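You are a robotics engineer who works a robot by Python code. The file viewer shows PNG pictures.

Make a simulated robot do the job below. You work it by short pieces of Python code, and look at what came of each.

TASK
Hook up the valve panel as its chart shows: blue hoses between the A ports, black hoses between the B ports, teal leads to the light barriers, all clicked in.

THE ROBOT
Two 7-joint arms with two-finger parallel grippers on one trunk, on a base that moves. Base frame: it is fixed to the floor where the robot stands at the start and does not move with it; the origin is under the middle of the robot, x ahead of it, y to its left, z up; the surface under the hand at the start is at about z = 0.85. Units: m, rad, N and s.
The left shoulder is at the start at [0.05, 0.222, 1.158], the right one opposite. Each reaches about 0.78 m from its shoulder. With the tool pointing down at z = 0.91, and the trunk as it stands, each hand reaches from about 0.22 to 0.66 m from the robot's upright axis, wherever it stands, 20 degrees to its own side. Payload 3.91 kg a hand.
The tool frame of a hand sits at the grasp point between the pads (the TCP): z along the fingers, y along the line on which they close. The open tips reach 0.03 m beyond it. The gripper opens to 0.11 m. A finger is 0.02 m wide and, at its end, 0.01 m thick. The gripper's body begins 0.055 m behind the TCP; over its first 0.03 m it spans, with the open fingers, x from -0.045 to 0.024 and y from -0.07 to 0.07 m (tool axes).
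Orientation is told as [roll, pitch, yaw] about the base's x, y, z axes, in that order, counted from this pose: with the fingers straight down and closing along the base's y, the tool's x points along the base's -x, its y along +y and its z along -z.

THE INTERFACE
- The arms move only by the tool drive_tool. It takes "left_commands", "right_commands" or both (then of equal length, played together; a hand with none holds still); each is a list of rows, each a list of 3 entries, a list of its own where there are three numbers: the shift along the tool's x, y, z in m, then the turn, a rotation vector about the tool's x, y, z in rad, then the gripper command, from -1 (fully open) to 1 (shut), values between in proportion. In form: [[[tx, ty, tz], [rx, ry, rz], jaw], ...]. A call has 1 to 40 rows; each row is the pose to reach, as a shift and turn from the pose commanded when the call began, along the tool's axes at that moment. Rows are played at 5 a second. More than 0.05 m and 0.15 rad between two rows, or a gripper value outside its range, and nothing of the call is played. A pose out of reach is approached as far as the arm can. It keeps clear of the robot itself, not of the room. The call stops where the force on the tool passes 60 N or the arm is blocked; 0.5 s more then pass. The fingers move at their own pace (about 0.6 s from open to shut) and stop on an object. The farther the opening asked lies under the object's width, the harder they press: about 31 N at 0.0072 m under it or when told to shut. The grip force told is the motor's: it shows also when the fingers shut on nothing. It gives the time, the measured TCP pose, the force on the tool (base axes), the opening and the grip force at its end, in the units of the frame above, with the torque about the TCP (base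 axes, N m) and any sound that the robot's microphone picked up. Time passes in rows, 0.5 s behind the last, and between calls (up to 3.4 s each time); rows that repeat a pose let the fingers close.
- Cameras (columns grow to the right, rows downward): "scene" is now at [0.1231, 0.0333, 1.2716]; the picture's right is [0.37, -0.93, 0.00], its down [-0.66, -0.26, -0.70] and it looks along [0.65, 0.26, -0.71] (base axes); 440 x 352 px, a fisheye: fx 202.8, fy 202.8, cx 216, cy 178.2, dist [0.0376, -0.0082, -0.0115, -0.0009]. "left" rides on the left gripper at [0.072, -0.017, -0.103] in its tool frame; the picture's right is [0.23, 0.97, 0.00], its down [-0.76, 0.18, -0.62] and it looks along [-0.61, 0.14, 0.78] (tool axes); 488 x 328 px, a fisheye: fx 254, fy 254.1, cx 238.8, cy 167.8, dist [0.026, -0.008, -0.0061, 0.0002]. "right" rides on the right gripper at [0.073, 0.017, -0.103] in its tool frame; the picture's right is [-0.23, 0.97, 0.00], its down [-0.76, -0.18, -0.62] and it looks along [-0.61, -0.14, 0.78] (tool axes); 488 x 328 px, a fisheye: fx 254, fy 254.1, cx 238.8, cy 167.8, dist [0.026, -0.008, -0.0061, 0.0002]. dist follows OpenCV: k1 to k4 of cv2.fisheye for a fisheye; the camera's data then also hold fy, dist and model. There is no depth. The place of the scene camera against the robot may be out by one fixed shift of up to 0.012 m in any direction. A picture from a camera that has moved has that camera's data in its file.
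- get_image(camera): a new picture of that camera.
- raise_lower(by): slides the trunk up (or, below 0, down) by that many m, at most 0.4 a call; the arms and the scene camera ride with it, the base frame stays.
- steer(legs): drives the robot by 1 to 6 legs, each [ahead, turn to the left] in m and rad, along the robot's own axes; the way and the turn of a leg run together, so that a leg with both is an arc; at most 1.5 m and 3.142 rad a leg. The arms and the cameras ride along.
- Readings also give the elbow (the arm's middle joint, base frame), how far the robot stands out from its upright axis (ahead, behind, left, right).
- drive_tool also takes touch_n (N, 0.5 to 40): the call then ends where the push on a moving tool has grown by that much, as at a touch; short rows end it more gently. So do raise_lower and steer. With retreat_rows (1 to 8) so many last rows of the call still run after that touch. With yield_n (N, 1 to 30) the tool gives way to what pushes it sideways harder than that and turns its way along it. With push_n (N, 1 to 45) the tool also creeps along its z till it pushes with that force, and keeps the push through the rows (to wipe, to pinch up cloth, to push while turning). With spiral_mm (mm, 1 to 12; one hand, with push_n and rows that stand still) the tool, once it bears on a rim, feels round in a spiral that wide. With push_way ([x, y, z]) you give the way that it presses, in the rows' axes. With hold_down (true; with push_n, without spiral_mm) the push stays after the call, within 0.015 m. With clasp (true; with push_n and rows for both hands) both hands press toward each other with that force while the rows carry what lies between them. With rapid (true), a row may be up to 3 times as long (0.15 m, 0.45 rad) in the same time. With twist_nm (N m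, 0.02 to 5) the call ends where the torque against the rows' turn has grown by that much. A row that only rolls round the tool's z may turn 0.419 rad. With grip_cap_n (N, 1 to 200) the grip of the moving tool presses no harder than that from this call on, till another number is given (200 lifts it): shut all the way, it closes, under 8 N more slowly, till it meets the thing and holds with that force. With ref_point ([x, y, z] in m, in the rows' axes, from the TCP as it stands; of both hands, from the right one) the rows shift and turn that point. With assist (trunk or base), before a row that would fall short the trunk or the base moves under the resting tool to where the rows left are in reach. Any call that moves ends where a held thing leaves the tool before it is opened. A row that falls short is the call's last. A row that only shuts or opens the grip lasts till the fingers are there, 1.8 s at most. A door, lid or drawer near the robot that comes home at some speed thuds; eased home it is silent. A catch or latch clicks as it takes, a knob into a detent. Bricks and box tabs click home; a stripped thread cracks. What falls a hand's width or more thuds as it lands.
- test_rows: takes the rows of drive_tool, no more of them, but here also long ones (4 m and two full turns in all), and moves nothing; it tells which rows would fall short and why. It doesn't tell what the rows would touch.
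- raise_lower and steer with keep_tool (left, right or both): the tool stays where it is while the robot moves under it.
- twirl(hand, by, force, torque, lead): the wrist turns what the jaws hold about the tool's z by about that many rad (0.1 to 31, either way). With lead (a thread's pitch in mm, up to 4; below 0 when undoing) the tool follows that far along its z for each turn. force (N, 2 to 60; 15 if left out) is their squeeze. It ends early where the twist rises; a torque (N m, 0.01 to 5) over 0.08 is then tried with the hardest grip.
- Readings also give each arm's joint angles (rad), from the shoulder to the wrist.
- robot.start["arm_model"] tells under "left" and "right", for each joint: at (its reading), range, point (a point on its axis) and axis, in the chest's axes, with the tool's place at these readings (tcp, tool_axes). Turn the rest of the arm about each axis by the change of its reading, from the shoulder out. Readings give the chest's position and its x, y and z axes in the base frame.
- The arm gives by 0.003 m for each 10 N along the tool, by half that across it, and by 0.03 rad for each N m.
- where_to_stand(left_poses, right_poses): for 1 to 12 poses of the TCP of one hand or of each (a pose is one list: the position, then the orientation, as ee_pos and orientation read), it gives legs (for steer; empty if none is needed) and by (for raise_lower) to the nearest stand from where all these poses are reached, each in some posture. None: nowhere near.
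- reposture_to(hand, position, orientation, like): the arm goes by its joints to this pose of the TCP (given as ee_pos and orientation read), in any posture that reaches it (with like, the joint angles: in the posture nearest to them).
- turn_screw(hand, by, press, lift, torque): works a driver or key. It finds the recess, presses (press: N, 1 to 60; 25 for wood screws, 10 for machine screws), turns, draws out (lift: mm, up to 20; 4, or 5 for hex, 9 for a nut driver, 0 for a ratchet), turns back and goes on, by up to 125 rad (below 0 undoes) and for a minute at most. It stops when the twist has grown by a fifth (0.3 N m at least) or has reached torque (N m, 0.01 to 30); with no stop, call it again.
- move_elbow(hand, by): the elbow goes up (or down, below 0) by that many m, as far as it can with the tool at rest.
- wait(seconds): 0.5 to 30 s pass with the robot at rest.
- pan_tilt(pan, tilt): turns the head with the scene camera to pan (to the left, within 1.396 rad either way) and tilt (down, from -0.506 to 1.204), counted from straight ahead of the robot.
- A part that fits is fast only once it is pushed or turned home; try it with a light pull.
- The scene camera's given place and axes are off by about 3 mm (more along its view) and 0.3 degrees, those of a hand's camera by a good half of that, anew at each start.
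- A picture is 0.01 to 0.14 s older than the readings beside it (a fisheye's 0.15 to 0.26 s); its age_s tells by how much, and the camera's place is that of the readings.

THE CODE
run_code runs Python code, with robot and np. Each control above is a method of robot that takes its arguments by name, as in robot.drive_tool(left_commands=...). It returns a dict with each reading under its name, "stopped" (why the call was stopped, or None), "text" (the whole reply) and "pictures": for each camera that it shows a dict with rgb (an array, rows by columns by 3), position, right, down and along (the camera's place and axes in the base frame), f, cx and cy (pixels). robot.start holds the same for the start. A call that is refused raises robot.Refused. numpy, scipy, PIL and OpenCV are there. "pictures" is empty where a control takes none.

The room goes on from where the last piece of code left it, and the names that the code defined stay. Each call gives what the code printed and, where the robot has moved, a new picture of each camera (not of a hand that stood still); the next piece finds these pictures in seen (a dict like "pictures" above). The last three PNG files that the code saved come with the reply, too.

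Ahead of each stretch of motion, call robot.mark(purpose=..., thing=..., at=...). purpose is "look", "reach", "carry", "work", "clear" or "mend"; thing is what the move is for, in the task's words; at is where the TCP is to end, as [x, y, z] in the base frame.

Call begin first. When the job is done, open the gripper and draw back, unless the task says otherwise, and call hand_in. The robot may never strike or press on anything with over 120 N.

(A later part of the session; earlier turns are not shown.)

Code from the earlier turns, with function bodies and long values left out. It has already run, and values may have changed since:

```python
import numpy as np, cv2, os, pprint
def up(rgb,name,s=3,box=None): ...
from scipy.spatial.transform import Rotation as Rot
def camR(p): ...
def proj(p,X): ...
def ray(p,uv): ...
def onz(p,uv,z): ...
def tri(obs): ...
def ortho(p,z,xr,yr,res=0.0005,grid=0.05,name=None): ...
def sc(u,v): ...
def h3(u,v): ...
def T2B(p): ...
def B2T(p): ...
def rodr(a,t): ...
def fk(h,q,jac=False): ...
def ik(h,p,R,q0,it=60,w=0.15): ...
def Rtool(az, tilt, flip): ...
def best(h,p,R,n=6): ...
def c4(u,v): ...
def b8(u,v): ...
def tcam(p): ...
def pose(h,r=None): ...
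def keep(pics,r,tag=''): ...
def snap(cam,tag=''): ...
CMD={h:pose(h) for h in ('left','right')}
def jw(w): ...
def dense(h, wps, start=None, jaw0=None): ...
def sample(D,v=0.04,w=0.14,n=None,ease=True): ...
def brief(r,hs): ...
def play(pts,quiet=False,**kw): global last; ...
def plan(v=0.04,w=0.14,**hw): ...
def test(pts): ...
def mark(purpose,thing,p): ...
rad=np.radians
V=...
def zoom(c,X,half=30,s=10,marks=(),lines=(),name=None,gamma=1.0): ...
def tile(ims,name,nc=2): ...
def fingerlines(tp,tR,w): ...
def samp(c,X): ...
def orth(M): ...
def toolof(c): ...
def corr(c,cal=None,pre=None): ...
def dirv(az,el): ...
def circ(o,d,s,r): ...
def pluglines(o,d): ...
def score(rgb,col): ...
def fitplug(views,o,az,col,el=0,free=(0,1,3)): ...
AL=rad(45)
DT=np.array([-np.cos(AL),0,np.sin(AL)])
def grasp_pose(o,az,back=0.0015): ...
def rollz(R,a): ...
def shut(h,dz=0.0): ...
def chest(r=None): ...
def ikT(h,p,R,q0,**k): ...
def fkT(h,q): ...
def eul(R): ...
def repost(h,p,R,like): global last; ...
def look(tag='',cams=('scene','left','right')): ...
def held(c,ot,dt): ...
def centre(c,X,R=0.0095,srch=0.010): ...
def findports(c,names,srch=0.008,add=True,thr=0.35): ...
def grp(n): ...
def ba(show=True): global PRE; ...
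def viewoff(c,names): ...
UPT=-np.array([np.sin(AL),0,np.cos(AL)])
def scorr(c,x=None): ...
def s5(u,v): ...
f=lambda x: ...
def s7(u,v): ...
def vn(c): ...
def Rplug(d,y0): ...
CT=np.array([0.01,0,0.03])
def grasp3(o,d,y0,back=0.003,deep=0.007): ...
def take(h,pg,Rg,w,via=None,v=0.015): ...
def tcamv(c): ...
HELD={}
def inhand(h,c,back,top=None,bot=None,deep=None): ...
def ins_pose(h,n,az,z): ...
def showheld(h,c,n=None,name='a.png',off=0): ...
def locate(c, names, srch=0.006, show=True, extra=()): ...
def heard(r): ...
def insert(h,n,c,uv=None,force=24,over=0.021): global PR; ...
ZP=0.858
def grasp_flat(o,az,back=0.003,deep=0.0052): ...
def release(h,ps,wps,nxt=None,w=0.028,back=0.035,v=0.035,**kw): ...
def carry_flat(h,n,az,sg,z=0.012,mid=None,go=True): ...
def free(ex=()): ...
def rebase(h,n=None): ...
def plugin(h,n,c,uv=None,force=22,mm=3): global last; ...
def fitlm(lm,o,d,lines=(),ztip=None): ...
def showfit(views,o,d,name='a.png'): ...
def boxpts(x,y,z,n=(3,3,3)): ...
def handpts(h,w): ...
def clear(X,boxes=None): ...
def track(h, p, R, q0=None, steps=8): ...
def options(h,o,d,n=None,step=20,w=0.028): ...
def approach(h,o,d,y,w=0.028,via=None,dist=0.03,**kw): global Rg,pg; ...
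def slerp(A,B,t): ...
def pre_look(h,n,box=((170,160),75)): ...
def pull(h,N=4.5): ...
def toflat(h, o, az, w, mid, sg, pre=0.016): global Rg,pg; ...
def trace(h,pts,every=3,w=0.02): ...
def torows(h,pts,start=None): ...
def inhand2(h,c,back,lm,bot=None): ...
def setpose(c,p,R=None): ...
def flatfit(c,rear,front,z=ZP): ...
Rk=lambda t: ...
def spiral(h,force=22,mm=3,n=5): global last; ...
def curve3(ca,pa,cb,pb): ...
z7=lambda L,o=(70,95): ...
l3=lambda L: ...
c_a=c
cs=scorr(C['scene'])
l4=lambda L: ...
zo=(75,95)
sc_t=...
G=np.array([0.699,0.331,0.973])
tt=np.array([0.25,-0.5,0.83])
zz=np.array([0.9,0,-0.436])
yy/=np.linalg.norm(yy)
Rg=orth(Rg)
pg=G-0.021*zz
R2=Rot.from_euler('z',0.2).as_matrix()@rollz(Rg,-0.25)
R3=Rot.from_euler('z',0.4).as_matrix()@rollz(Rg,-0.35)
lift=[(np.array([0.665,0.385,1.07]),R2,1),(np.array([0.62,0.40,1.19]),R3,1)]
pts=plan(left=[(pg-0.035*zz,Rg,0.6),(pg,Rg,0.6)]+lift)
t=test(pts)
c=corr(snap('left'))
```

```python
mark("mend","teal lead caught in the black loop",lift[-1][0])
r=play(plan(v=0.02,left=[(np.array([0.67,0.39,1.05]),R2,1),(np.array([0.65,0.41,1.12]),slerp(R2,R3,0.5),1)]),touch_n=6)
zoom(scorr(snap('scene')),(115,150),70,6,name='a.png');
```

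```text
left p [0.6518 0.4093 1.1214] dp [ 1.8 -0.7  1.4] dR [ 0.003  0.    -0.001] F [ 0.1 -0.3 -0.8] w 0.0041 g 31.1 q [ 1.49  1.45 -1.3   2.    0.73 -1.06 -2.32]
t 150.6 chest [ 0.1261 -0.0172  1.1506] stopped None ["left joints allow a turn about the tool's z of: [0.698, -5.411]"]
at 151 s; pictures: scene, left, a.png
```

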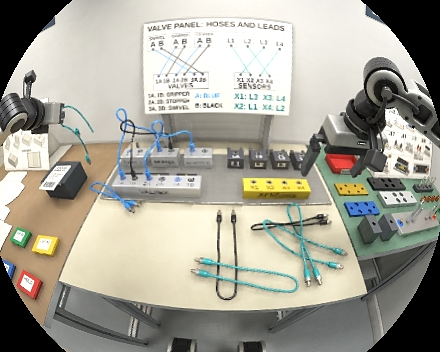

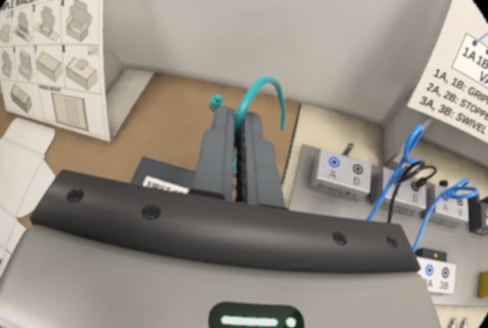

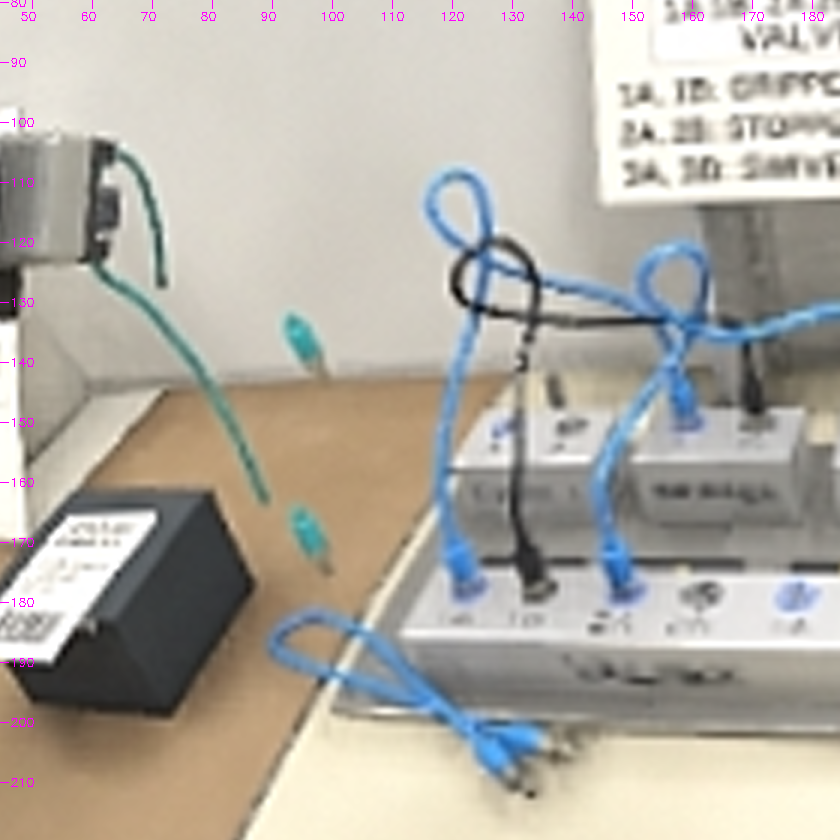

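```python
C=look('teal hang',('left','scene')); c=locate(C['left'],free()); cs=scorr(C['scene']); print(robot.get_image(camera='scene')['text'])
tile([zoom(cs,(90,145),50,7),zoom(c,(245,125),70,5)],'a.png')
```

```text
located by ['3A', '3B', 'swA', 'swB'] shift [ 0.  -0.2  0.7 -1.1 -0.3 -0.8] res [-0.   0.   0.1  0.1  0.  -0.  -0.  -0.1]
taken
at 156 s; pictures: a.png
```

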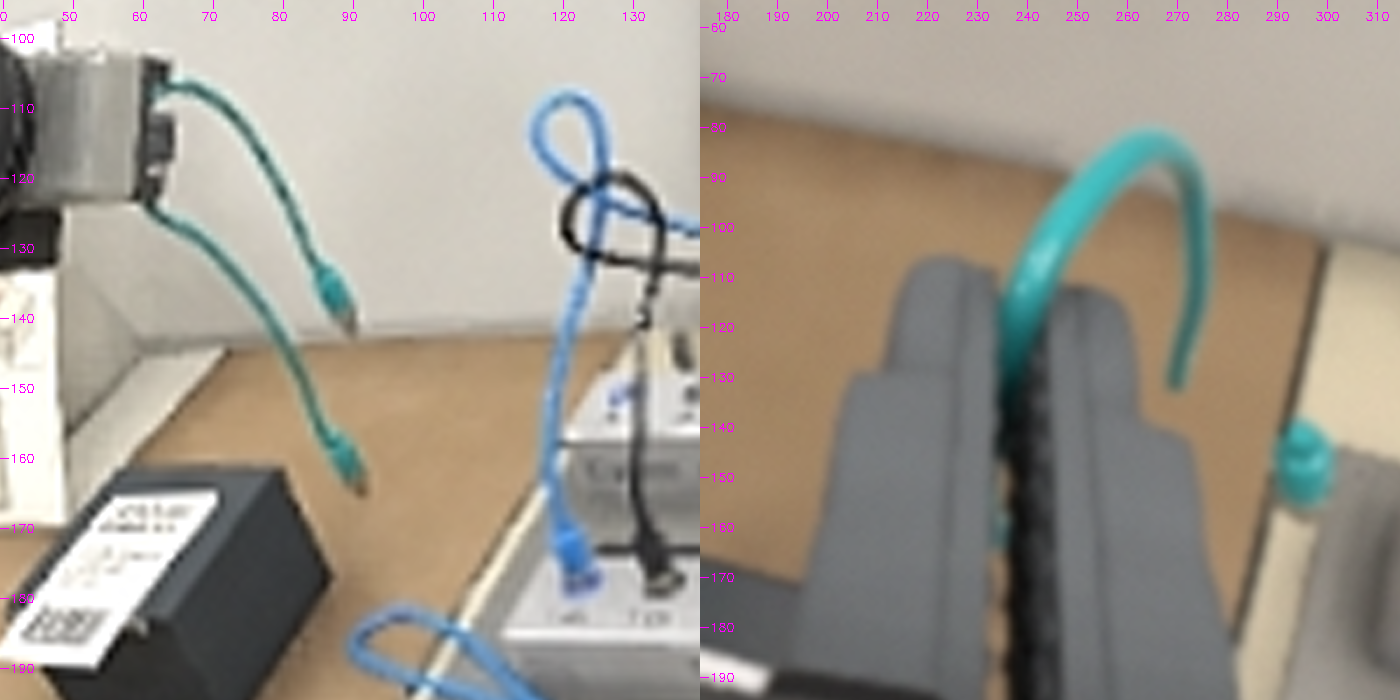

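```python
Rl=Rtool(rad(15),rad(15),1); pl=np.array([0.445,0.325,0.887]); R=CMD['left'][1]
wps=[(np.array([0.53,0.37,1.11]),slerp(R,Rl,0.5),1),(np.array([0.465,0.245,1.04]),Rl,1),(np.array([0.455,0.265,0.96]),Rl,1),(pl,Rl,1)]
pts=plan(v=0.018,left=wps); trace('left',pts['left'],6); t=test(pts); assert 'every row' in t['text']; print(clear(handpts('left',0.01)@Rl.T+pl))
mark("mend","teal lead, laid down to grip its plug",pl); r=play(pts)
zoom(scorr(snap('scene')),(120,245),75,6,name='a.png');
```

```text
1 [0.639 0.409 1.12 ] [ 1.5   1.47 -1.3   2.04  0.77 -1.09 -2.33] 0.000 elbow [0.23 0.5  1.15]
7 [0.539 0.376 1.112] [ 1.6   1.57 -1.2   2.24  1.2  -1.48 -2.33] 0.000 elbow [0.2  0.5  1.16]
13 [0.487 0.292 1.082] [ 1.63  1.39 -1.18  2.37  1.45 -1.74 -1.98] 0.000 elbow [0.25 0.49 1.16]
19 [0.459 0.251 1.003] [ 1.49  1.33 -1.32  2.44  1.43 -1.64 -1.78] 0.000 elbow [0.27 0.49 1.15]
25 [0.448 0.299 0.91 ] [ 1.26  1.53 -1.51  2.42  1.12 -1.32 -1.91] 0.000 elbow [0.21 0.5  1.14]
28 [0.445 0.325 0.887] [ 1.2   1.6  -1.55  2.37  1.07 -1.21 -1.98] 0.000 elbow [0.19 0.5  1.15]
28 rows: every row is in reach
0.0034340347603027954
left p [0.4448 0.3268 0.8875] dp [-0.2  1.8  0.5] dR [0.004 0.001 0.001] F [ 1.3 -0.7 -0.7] w 0.0041 g 30.9 q [ 1.11  1.6  -1.47  2.37  1.07 -1.2  -1.99]
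t 166.0 chest [ 0.1259 -0.0173  1.1522] stopped None ["left joints allow a turn about the tool's z of: [0.873, -4.887]"]
at 166 s; pictures: scene, left, a.png
```

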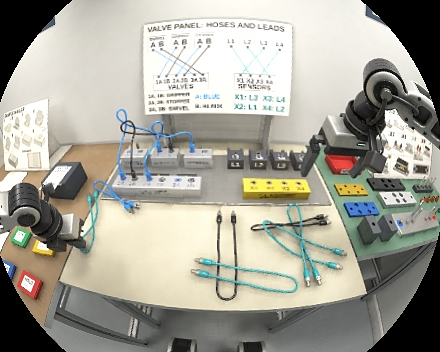

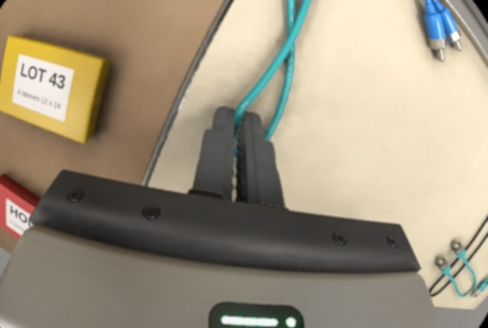

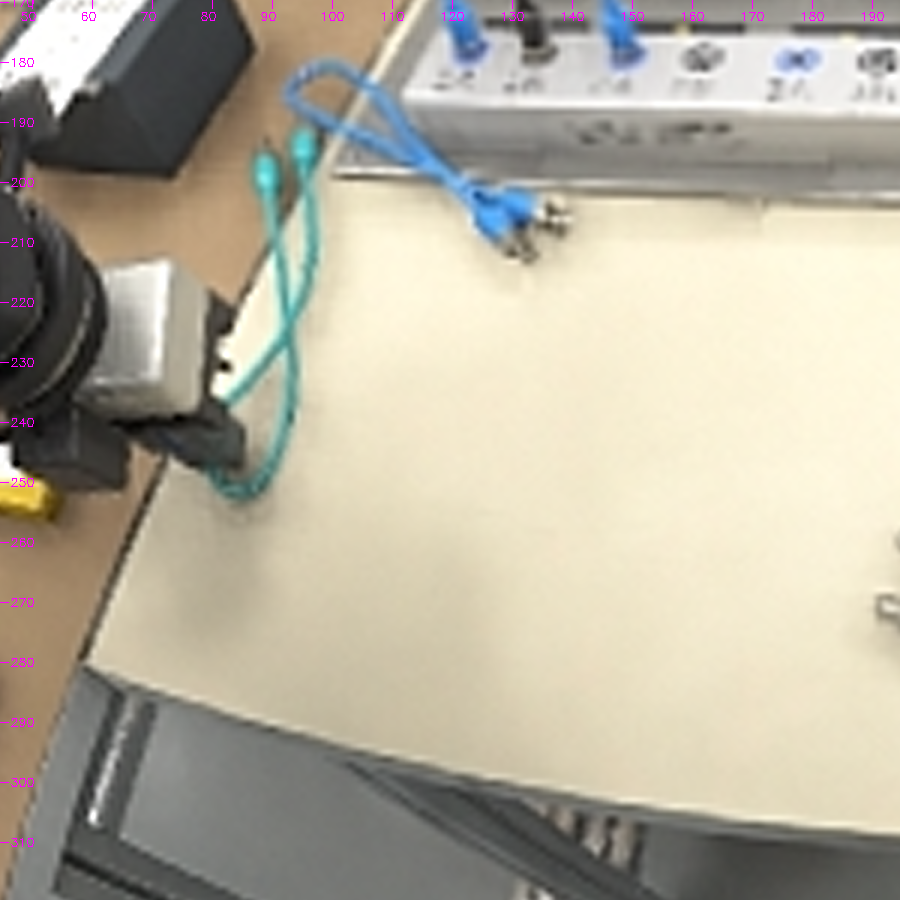

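```python
Rl=Rtool(rad(-5),rad(-4),1); R=CMD['left'][1]
wps=[(np.array([0.40,0.335,0.905]),slerp(R,Rl,0.6),1),(np.array([0.39,0.335,0.965]),Rl,1),(np.array([0.395,0.32,0.975]),Rl,1)]
pts=plan(v=0.015,w=0.08,left=wps); trace('left',pts['left'],4); t=test(pts); assert 'every row' in t['text']
mark("mend","teal lead, laid down to grip its plug",[0.395,0.335,0.885]); r=play(pts)
zoom(scorr(snap('scene')),(120,245),75,6,name='a.png');
```

```text
1 [0.437 0.327 0.887] [ 1.11  1.62 -1.47  2.38  1.1  -1.2  -2.03] 0.000 elbow [0.19 0.5  1.15]
5 [0.397 0.335 0.914] [ 1.15  1.71 -1.39  2.39  1.4  -1.35 -2.4 ] 0.000 elbow [0.16 0.5  1.16]
9 [0.391 0.332 0.969] [ 1.25  1.68 -1.24  2.37  1.64 -1.61 -2.52] 0.000 elbow [0.17 0.5  1.16]
11 [0.395 0.32  0.975] [ 1.26  1.63 -1.22  2.37  1.66 -1.64 -2.47] 0.000 elbow [0.19 0.5  1.16]
11 rows: every row is in reach
left p [0.394  0.322  0.9769] dp [-1.   2.   1.9] dR [-0.003  0.007 -0.001] F [-0.3 -0.2  0. ] w 0.004 g 31.7 q [ 1.3   1.63 -1.23  2.37  1.68 -1.66 -2.47]
t 168.7 chest [ 0.1265 -0.0167  1.1494] stopped None ["left joints allow a turn about the tool's z of: [0.524, -5.411]"]
at 169 s; pictures: scene, left, a.png
```

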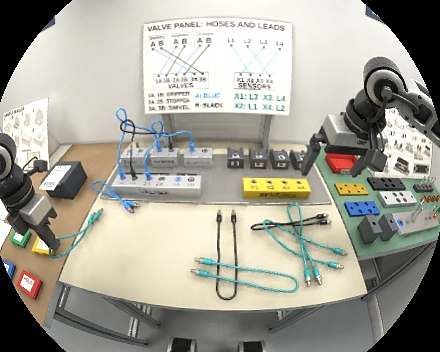

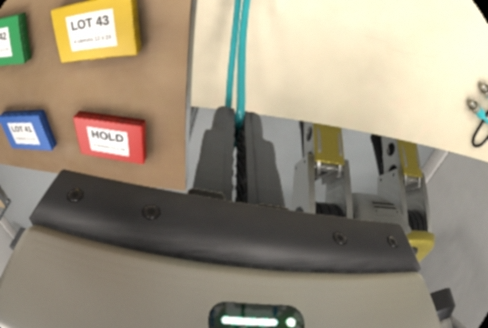

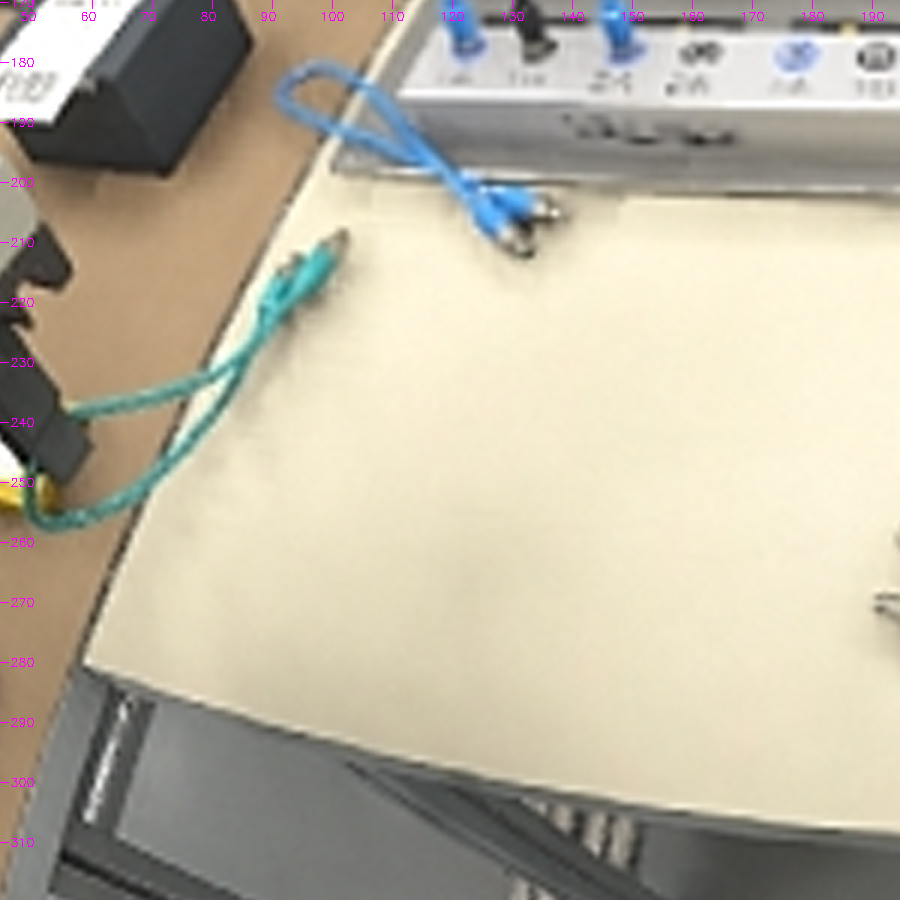

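```python
R=CMD['left'][1]; Rl=Rot.from_euler('x',-rad(38)).as_matrix()@Rtool(rad(3),rad(0),1); print(Rl[:,2]); pl=np.array([0.395,0.315,0.910])
wps=[(np.array([0.392,0.315,0.945]),slerp(R,Rl,0.8),1),(pl,Rl,1)]
pts=plan(v=0.015,w=0.1,left=wps); trace('left',pts['left'],4); t=test(pts); X=handpts('left',0.03)@Rl.T+pl; print('lowest over side table',X[X[:,1]>0.39][:,2].min()); assert 'every row' in t['text']
r=play(pts); zoom(scorr(snap('scene')),(105,240),60,7,name='a.png');
```

```text
[ 0.     -0.6157 -0.788 ]
1 [0.394 0.319 0.975] [ 1.29  1.66 -1.24  2.36  1.71 -1.61 -2.5 ] 0.000 elbow [0.18 0.5  1.16]
5 [0.392 0.315 0.957] [ 1.25  1.81 -1.37  2.25  1.96 -1.31 -2.76] 0.000 elbow [0.13 0.5  1.17]
9 [0.395 0.315 0.914] [ 1.31  1.82 -1.67  2.11  2.13 -1.11 -2.97] 0.020 elbow [0.13 0.5  1.16]
10 [0.395 0.315 0.91 ] [ 1.39  1.81 -1.75  2.1   2.13 -1.12 -2.97] 0.023 elbow [0.13 0.5  1.16]
10 rows: every row is in reach
lowest over side table 0.9095300405926208
left p [0.3926 0.316  0.9087] dp [-2.4  1.  -1.3] dR [ 0.003  0.003 -0.004] F [-0.4 -0.3  0. ] w 0.0041 g 31.3 q [ 1.64  1.84 -1.95  2.1   2.08 -1.18 -3.01]
t 171.2 chest [ 0.1264 -0.0168  1.1492] stopped None ["left joints allow a turn about the tool's z of: [0.0, -6.109]"]
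at 171 s; pictures: scene, left, a.png
```

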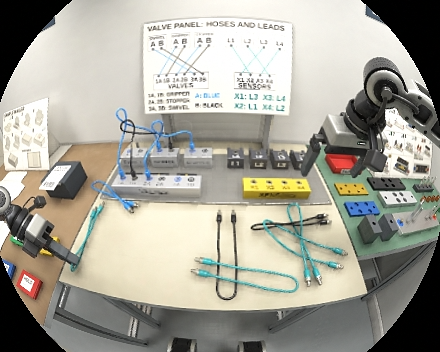

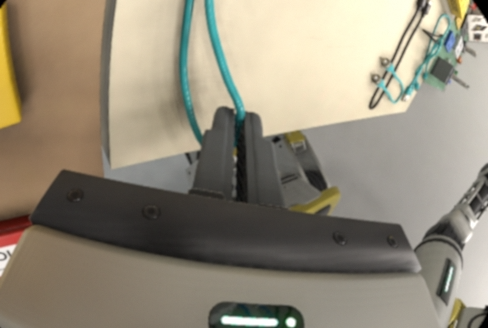

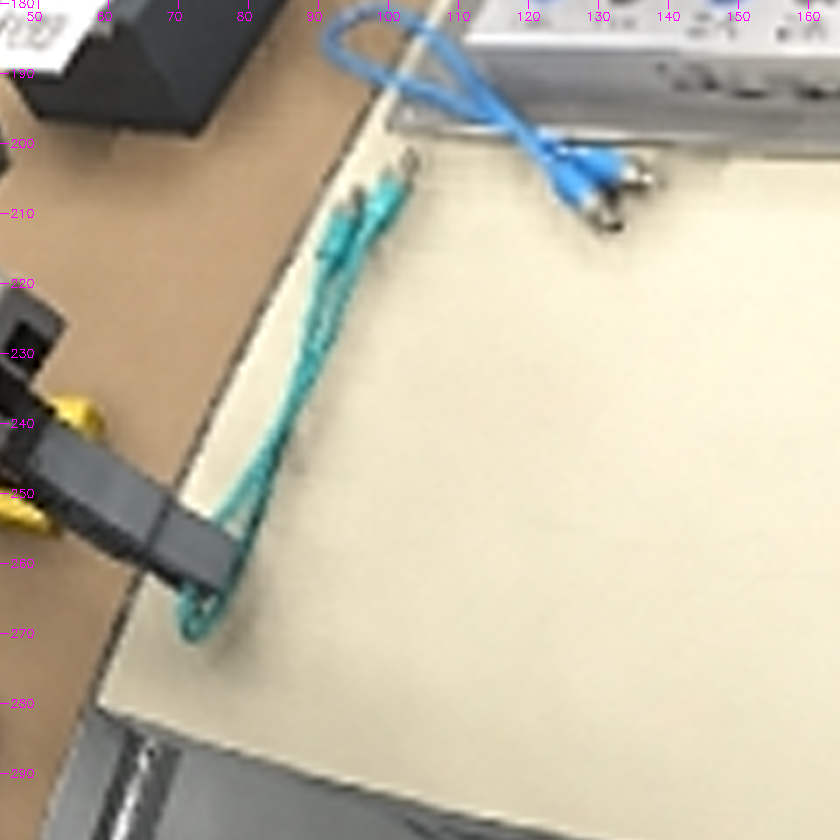

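```python
p,R=CMD['left']; THING="teal lead"
r=release('left',p,[(np.array([0.45,0.32,0.98]),slerp(R,Rtool(0,rad(35),1),0.6),jw(0.06)),(np.array([0.53,0.27,1.0]),Rtool(0,rad(35),1),jw(0.09))],("third blue hose, first plug",[0.53,0.27,1.0]),w=0.03)
C=look('after drop',('left','scene')); c=locate(C['left'],free()); cs=scorr(C['scene'])
ortho(c,ZP,(0.50,0.70),(0.16,0.40),0.00025,0.02,name='a.png'); zoom(cs,(110,235),60,7,name='b.png');
```

```text
released, F [-1.1  0.7 -0.5] []
left p [0.5297 0.271  1.0018] dp [-0.3  1.   1.8] dR [ 0.    -0.004  0.002] F [-0.4  0.9  0. ] w 0.0899 g 0.0 q [ 1.71  1.44 -1.7   2.4   1.06 -1.23 -2.08]
t 175.3 chest [ 0.1266 -0.0174  1.1533] stopped None ["left joints allow a turn about the tool's z of: [0.873, -5.061]"]
located by ['2B', '3A', '3B', 'X1'] shift [ 0.9  0.3  0.7 -1.2 -1.1  1.6] res [-0.2 -0.1  0.  -0.1  0.2  0.1  0.1 -0.1]
at 175 s; pictures: scene, left, a.png, b.png
```

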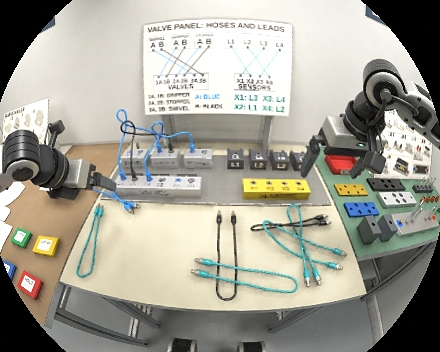

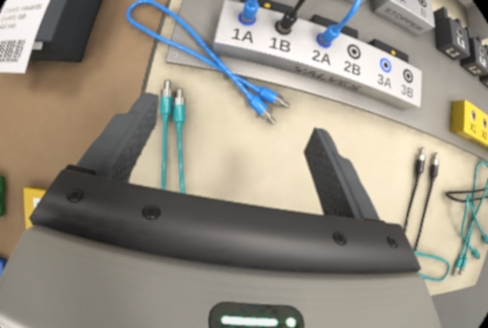

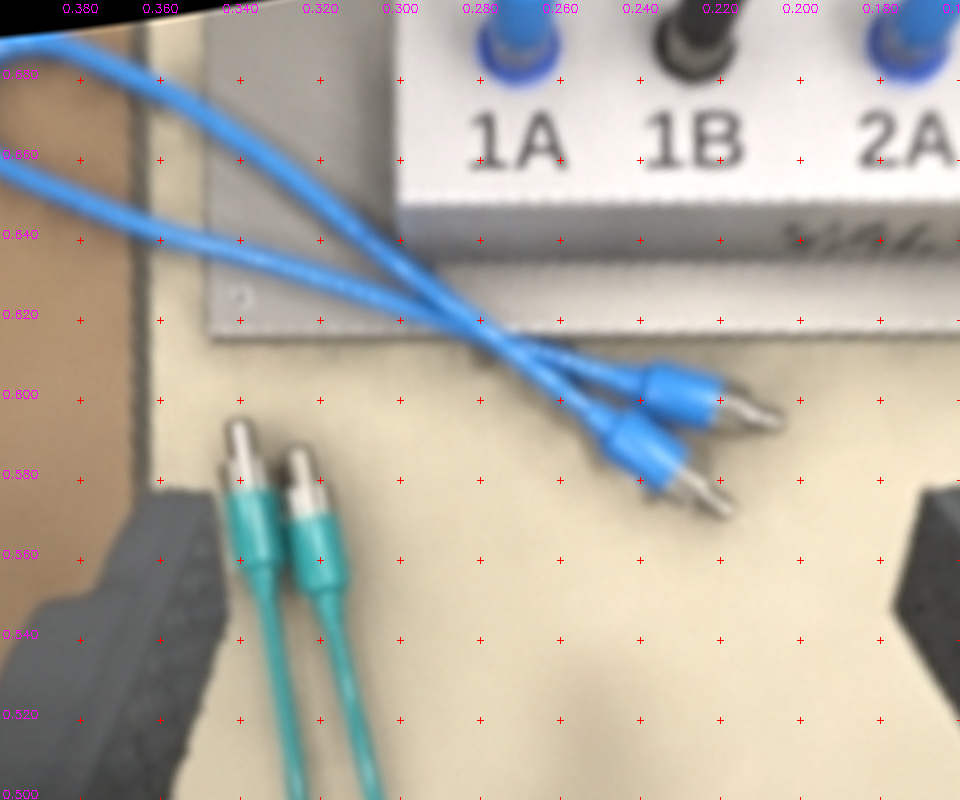

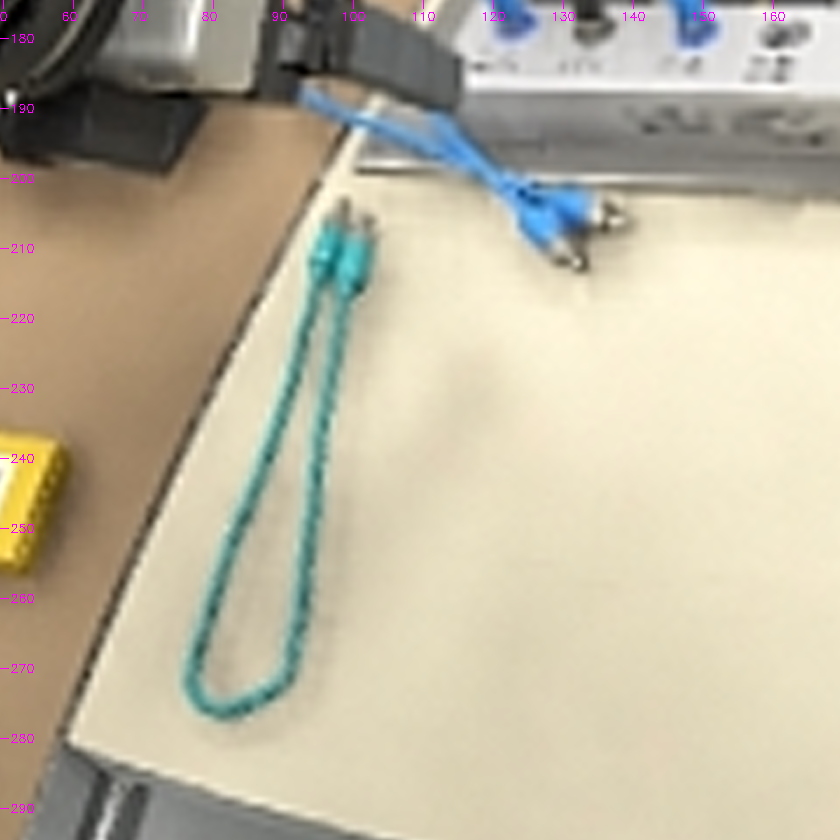

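```python
def setAL(deg):
    global AL,DT,UPT
    AL=rad(deg); DT=np.array([-np.cos(AL),0,np.sin(AL)]); UPT=-np.array([np.sin(AL),0,np.cos(AL)])
ctop=c; CMD['left']=(c['tp'],CMD['left'][1])
ortho(c,ZP,(0.562,0.622),(0.195,0.27),0.00008,0.01,name='a.png')
o,az,_,e=fitplug([c],np.array([0.587,0.238,ZP]),-2.2,'blue'); print(o,az,e)
for al in (10,18,25):
    setAL(al)
    for o_,a_ in ((np.array([0.587,0.238,ZP]),-2.21),(np.array([0.570,0.25,ZP]),-2.4)):
        for b in (-0.013,0.006):
            p,R=grasp_flat(o_,a_,back=b); X=handpts('left',0.018)@R.T+p; q,e,m=track('left',p,R); print(al,a_,b,'clear %.3f'%clear(X[X[:,2]>0.88]),q.round(2),round(e,3),round(m,2))
```

```text
[0.5884 0.239  0.858 ] -2.175860867604404 0.28257433823300754
10 -2.21 -0.013 clear 0.017 [ 1.45  0.93 -1.67  1.65  1.66 -1.36 -1.5 ] 0.0 0.64
10 -2.21 0.006 clear 0.005 [ 1.45  0.93 -1.67  1.58  1.67 -1.37 -1.56] 0.0 0.63
10 -2.4 -0.013 clear 0.033 [ 1.46  0.98 -1.7   1.71  1.66 -1.38 -1.68] 0.0 0.62
10 -2.4 0.006 clear 0.020 [ 1.47  0.97 -1.69  1.64  1.67 -1.39 -1.75] 0.0 0.61
18 -2.21 -0.013 clear 0.011 [ 1.43  0.92 -1.66  1.54  1.81 -1.38 -1.63] 0.0 0.63
18 -2.21 0.006 clear -0.002 [ 1.44  0.91 -1.66  1.46  1.83 -1.4  -1.7 ] 0.0 0.61
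18 -2.4 -0.013 clear 0.025 [ 1.45  0.96 -1.69  1.58  1.81 -1.42 -1.81] 0.0 0.59
18 -2.4 0.006 clear 0.010 [ 1.45  0.94 -1.69  1.5   1.82 -1.44 -1.87] 0.0 0.57
25 -2.21 -0.013 clear 0.004 [ 1.41  0.91 -1.66  1.43  1.94 -1.41 -1.75] 0.0 0.6
25 -2.21 0.006 clear -0.002 [ 1.42  0.89 -1.65  1.35  1.95 -1.44 -1.81] 0.0 0.57
25 -2.4 -0.013 clear 0.014 [ 1.43  0.93 -1.69  1.46  1.93 -1.47 -1.92] 0.0 0.54
25 -2.4 0.006 clear 0.003 [ 1.43  0.91 -1.68  1.37  1.94 -1.5  -1.98] 0.0 0.51
at 175 s; pictures: a.png
```

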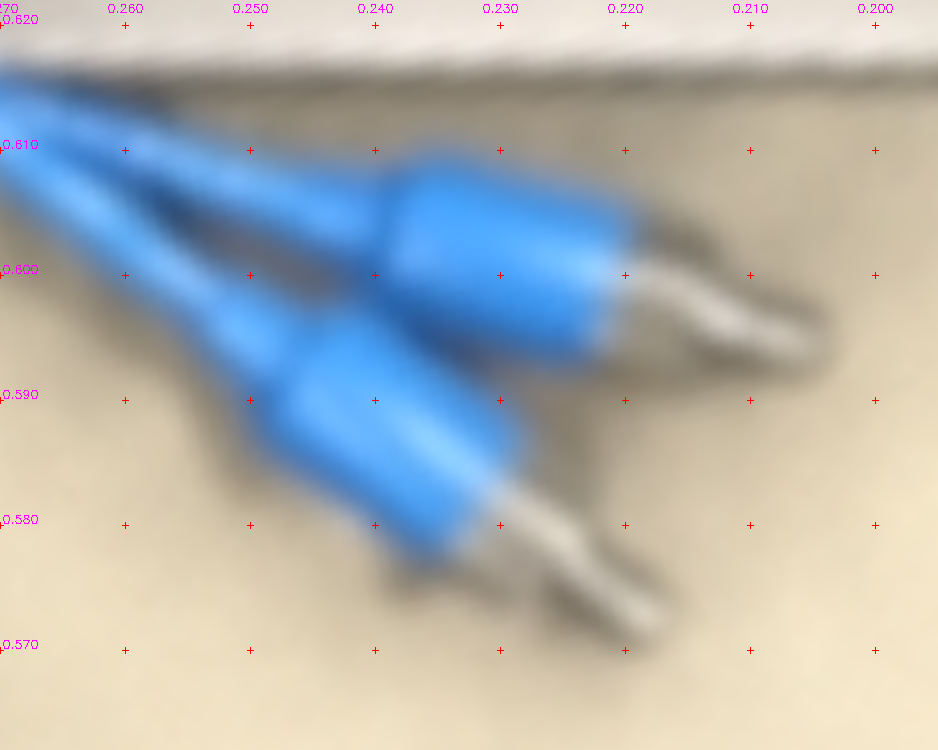

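```python
THING="third blue hose"; setAL(12)
o=np.array([0.5875,0.2392,ZP]); az=-2.185; d=dirv(az,0)
pg,Rg=grasp_flat(o,az,back=-0.0155+0.0052*0); R=CMD['left'][1]
print('corner s',(pg+Rg@CT-o)@d,'z',(pg+Rg@CT)[2]); rv=Rot.from_matrix(R.T@Rg).as_rotvec(); print(rv)
wps=[(pg+[-0.015,0.01,0.075],slerp(R,Rg,0.75),jw(0.025)),(pg+[0,0,0.035],Rg,jw(0.016)),(pg+[0,0,0.016],Rg,jw(0.015))]
pts=plan(v=0.03,left=wps); print(min(clear(handpts('left',0.04)@R_.T+p_) for p_,R_,_ in pts['left'])); t=test(pts); assert 'every row' in t['text']
mark("reach","third blue hose, first plug",pg); r=play(pts)
C=look('pre b3',('left','scene')); c=locate(C['left'],free()); print(c['tp']-CMD['left'][0]); cc=setpose(c,CMD['left'][0])
zoom(cc,o+0.015*d,40,9,lines=pluglines(o,d)+fingerlines(pg,Rg,0.015),gamma=0.8,name='a.png');
```

```text
corner s 0.015500000000000017 z 0.8528
[ 0.1958 -0.7554 -0.9625]
0.014178591156697763
11 rows: every row is in reach
left p [0.574  0.2242 0.8986] dp [-2.5  0.5 -1.6] dR [0.001 0.004 0.   ] F [ 1.6  0.5 -0.3] w 0.0151 g 0.1 q [ 1.55  0.94 -1.76  1.66  1.76 -1.35 -1.5 ]
t 178.1 chest [ 0.1258 -0.0178  1.1488] stopped None ["left joints allow a turn about the tool's z of: [1.396, -4.538]"]
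no ports seen
[-0.0031  0.001  -0.0013]
at 178 s; pictures: scene, left, a.png
```

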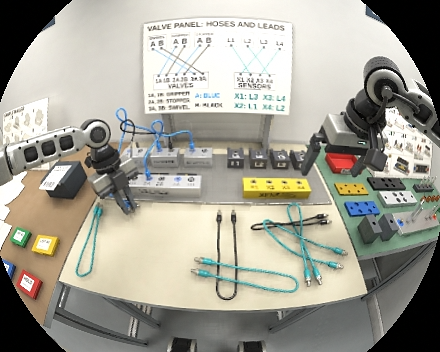

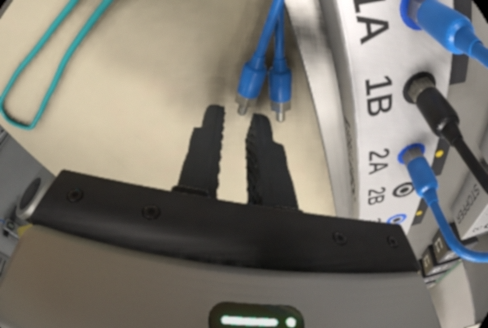

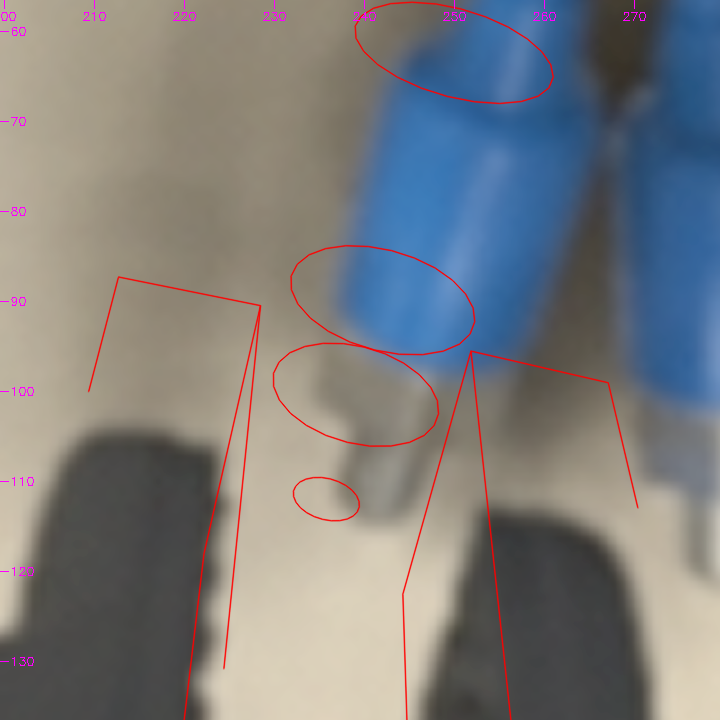

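```python
o,az=flatfit(cc,(254.6,65.3),(246.9,92.2)); d=dirv(az,0); nn=np.array([-d[1],d[0],0])*-1; print(nn)
pg,Rg=grasp_flat(o,az,back=-0.015); pg=pg+0.0006*nn
r=take('left',pg,Rg,0.0155,via=pg+[0,0,0.010],v=0.006); assert 0.009<r['left_width']<0.015
o2=o+0.024*nn+0.004*d; a2=az-0.17; p2,R2=grasp_flat(o2,a2,back=-0.015)
mark("mend","third blue hose, plugs lie against each other",p2)
pts=sample(dense('left',[(0.5*(pg+p2)+[0,0,0.004],slerp(Rg,R2,0.5),1),(p2,R2,1)]),0.008,0.06)+[(p2,R2,1),(p2,R2,jw(0.0175)),(p2,R2,jw(0.0175))]
r=play({'left':pts})
c=corr(snap('left')); cc=setpose(c,CMD['left'][0]); zoom(cc,(250,105),50,8,lines=pluglines(o2,dirv(a2,0)),gamma=0.8,name='a.png');
```

```text
[ 0.5893  0.2365 -2.1703] [ 0.  -0.2 -0.   0.2]
[-0.8256  0.5642 -0.    ]
left p [0.5771 0.2219 0.8822] dp [-1.2  0.4 -2. ] dR [-0.     0.002 -0.   ] F [ 0.5 -1.   0.1] w 0.0122 g 30.4 q [ 1.52  0.92 -1.76  1.63  1.74 -1.32 -1.49]
t 180.3 chest [ 0.1259 -0.0178  1.1488] stopped None ["left joints allow a turn about the tool's z of: [1.396, -4.538]"]
left p [0.5521 0.2339 0.8812] dp [-2.2  0.5 -3. ] dR [ 0.    -0.    -0.004] F [0.8 0.4 0.7] w 0.0172 g 0.0 q [ 1.51  0.99 -1.76  1.72  1.72 -1.35 -1.64]
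t 182.2 chest [ 0.1259 -0.0178  1.1488] stopped None ["left joints allow a turn about the tool's z of: [1.396, -4.712]"]
at 182 s; pictures: scene, left, a.png
```

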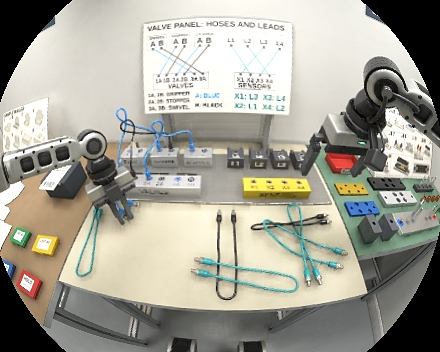

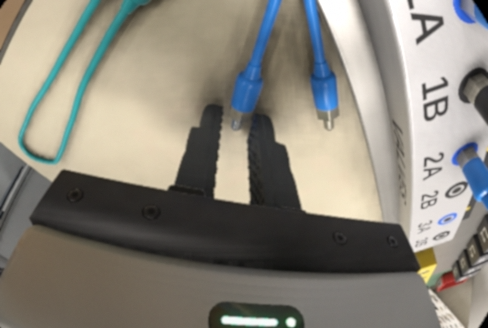

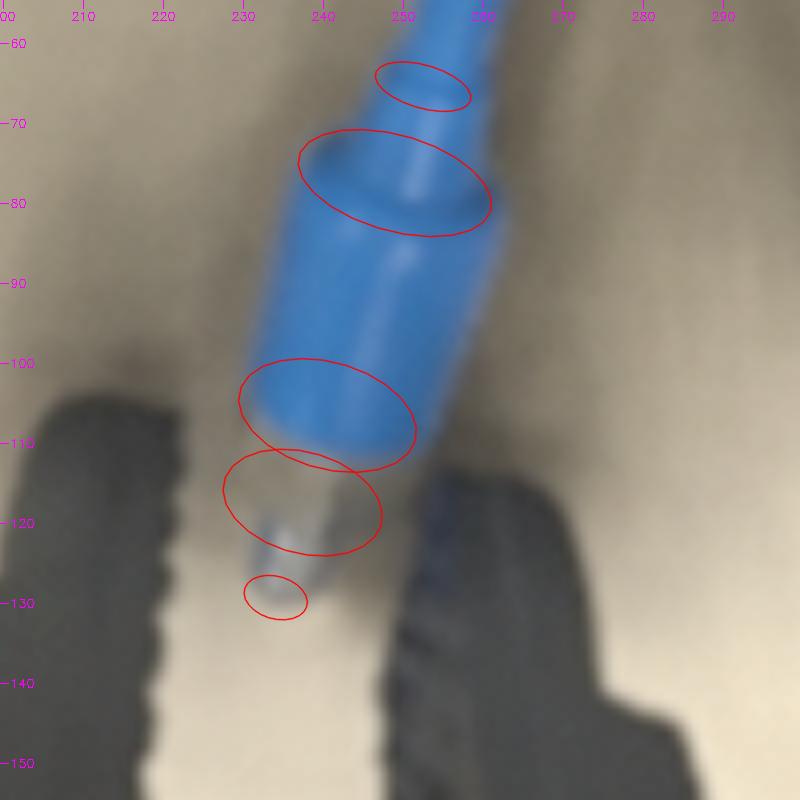

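```python
o,az=flatfit(cc,(249.8,76.6),(241.8,105.2)); d=dirv(az,0); setAL(18)
pg,Rg=grasp_flat(o,az,back=0.0065); pg=pg+[0,0,0.0003]; X=handpts('left',0.02)@Rg.T+pg; print(clear(X[X[:,2]>0.88]))
p,R=CMD['left']; mark("reach","third blue hose, first plug",pg)
r=play({'left':[(p+(pg-p)*t_+[0,0,0.002*np.sin(np.pi*t_)],slerp(R,Rg,t_),jw(0.02)) for t_ in (0.2,0.5,0.8,1)]+[(pg,Rg,jw(0.02))]+[(pg,Rg,1)]*3}); assert 0.011<r['left_width']<0.014
c=corr(snap('left','held'))
def sethold(h,back,deep=0.0052):
    HELD[h]=(CT+deep*UPT+back*DT,DT.copy())
sethold('left',0.0065); showheld('left',c,name='b.png')
pi_,Ri=ins_pose('left','3A',0,0.013); rv=Rot.from_matrix(Rg.T@Ri).as_rotvec(); print(rv,np.linalg.norm(rv)); Rk=lambda t:Rg@Rot.from_rotvec(rv*t).as_matrix()
pts=plan(v=0.03,left=[(pg+[-0.003,-0.003,0.04],Rk(0.05),1),(np.array([0.555,0.19,0.97]),Rk(0.5),1),(np.array([0.60,0.12,0.965]),Rk(0.93),1),(pi_,Ri,1)]); trace('left',pts['left'],4)
print([round(clear(handpts('left',0.013)@R_.T+p_),3) for p_,R_,_ in pts['left']]); t=test(pts)
```

```text
[ 0.568   0.2469 -2.3292] [ 0.1 -0.3 -0.1  0.4]
0.010403606692818257
left p [0.5709 0.2541 0.8819] dp [-1.4  2.7 -2.8] dR [-0.001  0.005 -0.001] F [0.1 0.3 0.9] w 0.0123 g 31.1 q [ 1.48  0.96 -1.73  1.53  1.84 -1.4  -1.8 ]
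t 184.4 chest [ 0.1259 -0.0178  1.1488] stopped None ["left joints allow a turn about the tool's z of: [1.222, -4.887]"]
[-0.4076  1.476   0.7999] 1.7275513282177322
1 [0.571 0.251 0.902] [ 1.52  0.98 -1.71  1.57  1.83 -1.43 -1.78] 0.000 elbow [0.36 0.44 1.14]
5 [0.559 0.221 0.961] [ 1.68  1.07 -1.7   2.02  1.46 -1.37 -1.56] 0.000 elbow [0.34 0.45 1.16]
9 [0.558 0.174 0.97 ] [ 1.66  0.98 -1.79  2.33  0.84 -1.39 -1.31] 0.000 elbow [0.36 0.44 1.16]
13 [0.597 0.123 0.965] [ 1.54  0.76 -1.96  2.28  0.15 -1.49 -1.23] 0.000 elbow [0.41 0.39 1.13]
16 [0.641 0.105 0.942] [ 1.46  0.66 -2.    2.07 -0.06 -1.4  -1.22] 0.000 elbow [0.43 0.37 1.11]
[np.float64(0.019), np.float64(0.043), np.float64(0.049), np.float64(0.055), np.float64(0.061), np.float64(0.067), np.float64(0.071), np.float64(0.072), np.float64(0.072), np.float64(0.068), np.float64(0.061), np.float64(0.054), np.float64(0.049), np.float64(0.04), np.float64(0.031), np.float64(0.027)]
16 rows: every row is in reach
at 184 s; pictures: scene, left, b.png
```

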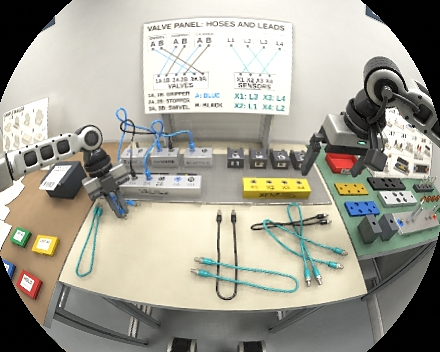

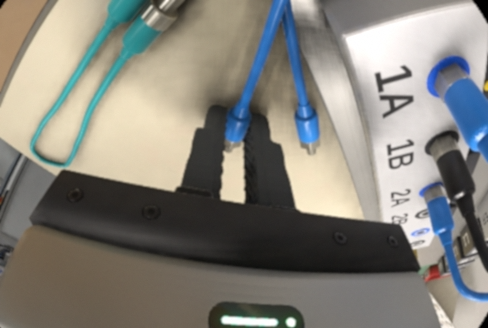

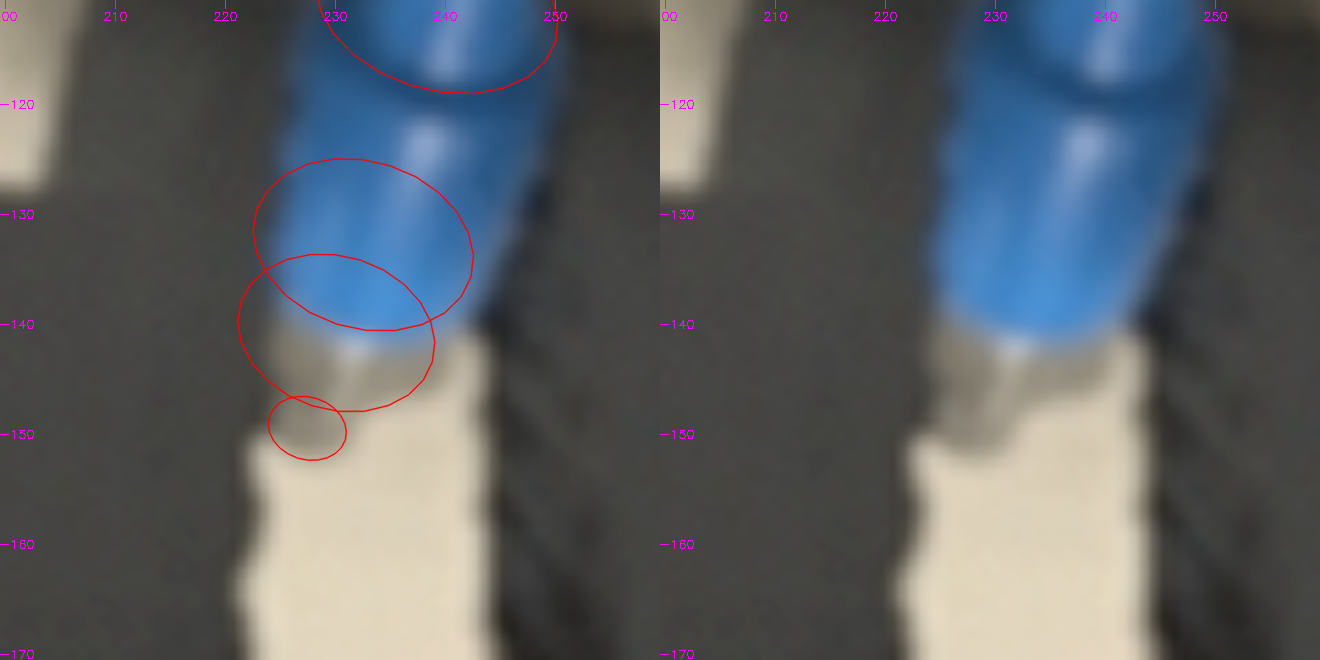

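```python
mark("carry",THING+" to 3A",pi_); r=play(pts); c=pre_look('left','3A'); zoom(scorr(V['scene']),(140,175),70,6,name='b.png');
```

```text
left p [0.6384 0.1049 0.9391] dp [-3.   0.3 -2.6] dR [ 0.003  0.008 -0.004] F [ 0.3 -0.5 -0.4] w 0.0123 g 30.8 q [ 1.48  0.64 -2.04  2.07 -0.06 -1.41 -1.18]
t 188.1 chest [ 0.1267 -0.0173  1.155 ] stopped None ["left joints allow a turn about the tool's z of: [2.269, -5.76]"]
located by ['2B', 'swB', 'stB', 'X1', 'X2', 'X3', 'L1'] shift [ 0.   0.  -0.3 -1.9  0.6  0. ] res [-1.6  0.1  0.2  0.   0.7  0.5  0.  -0.1 -0.1 -0.2 -0.1 -0.2  0.1 -0. ]
at 188 s; pictures: scene, left, a.png, b.png
```

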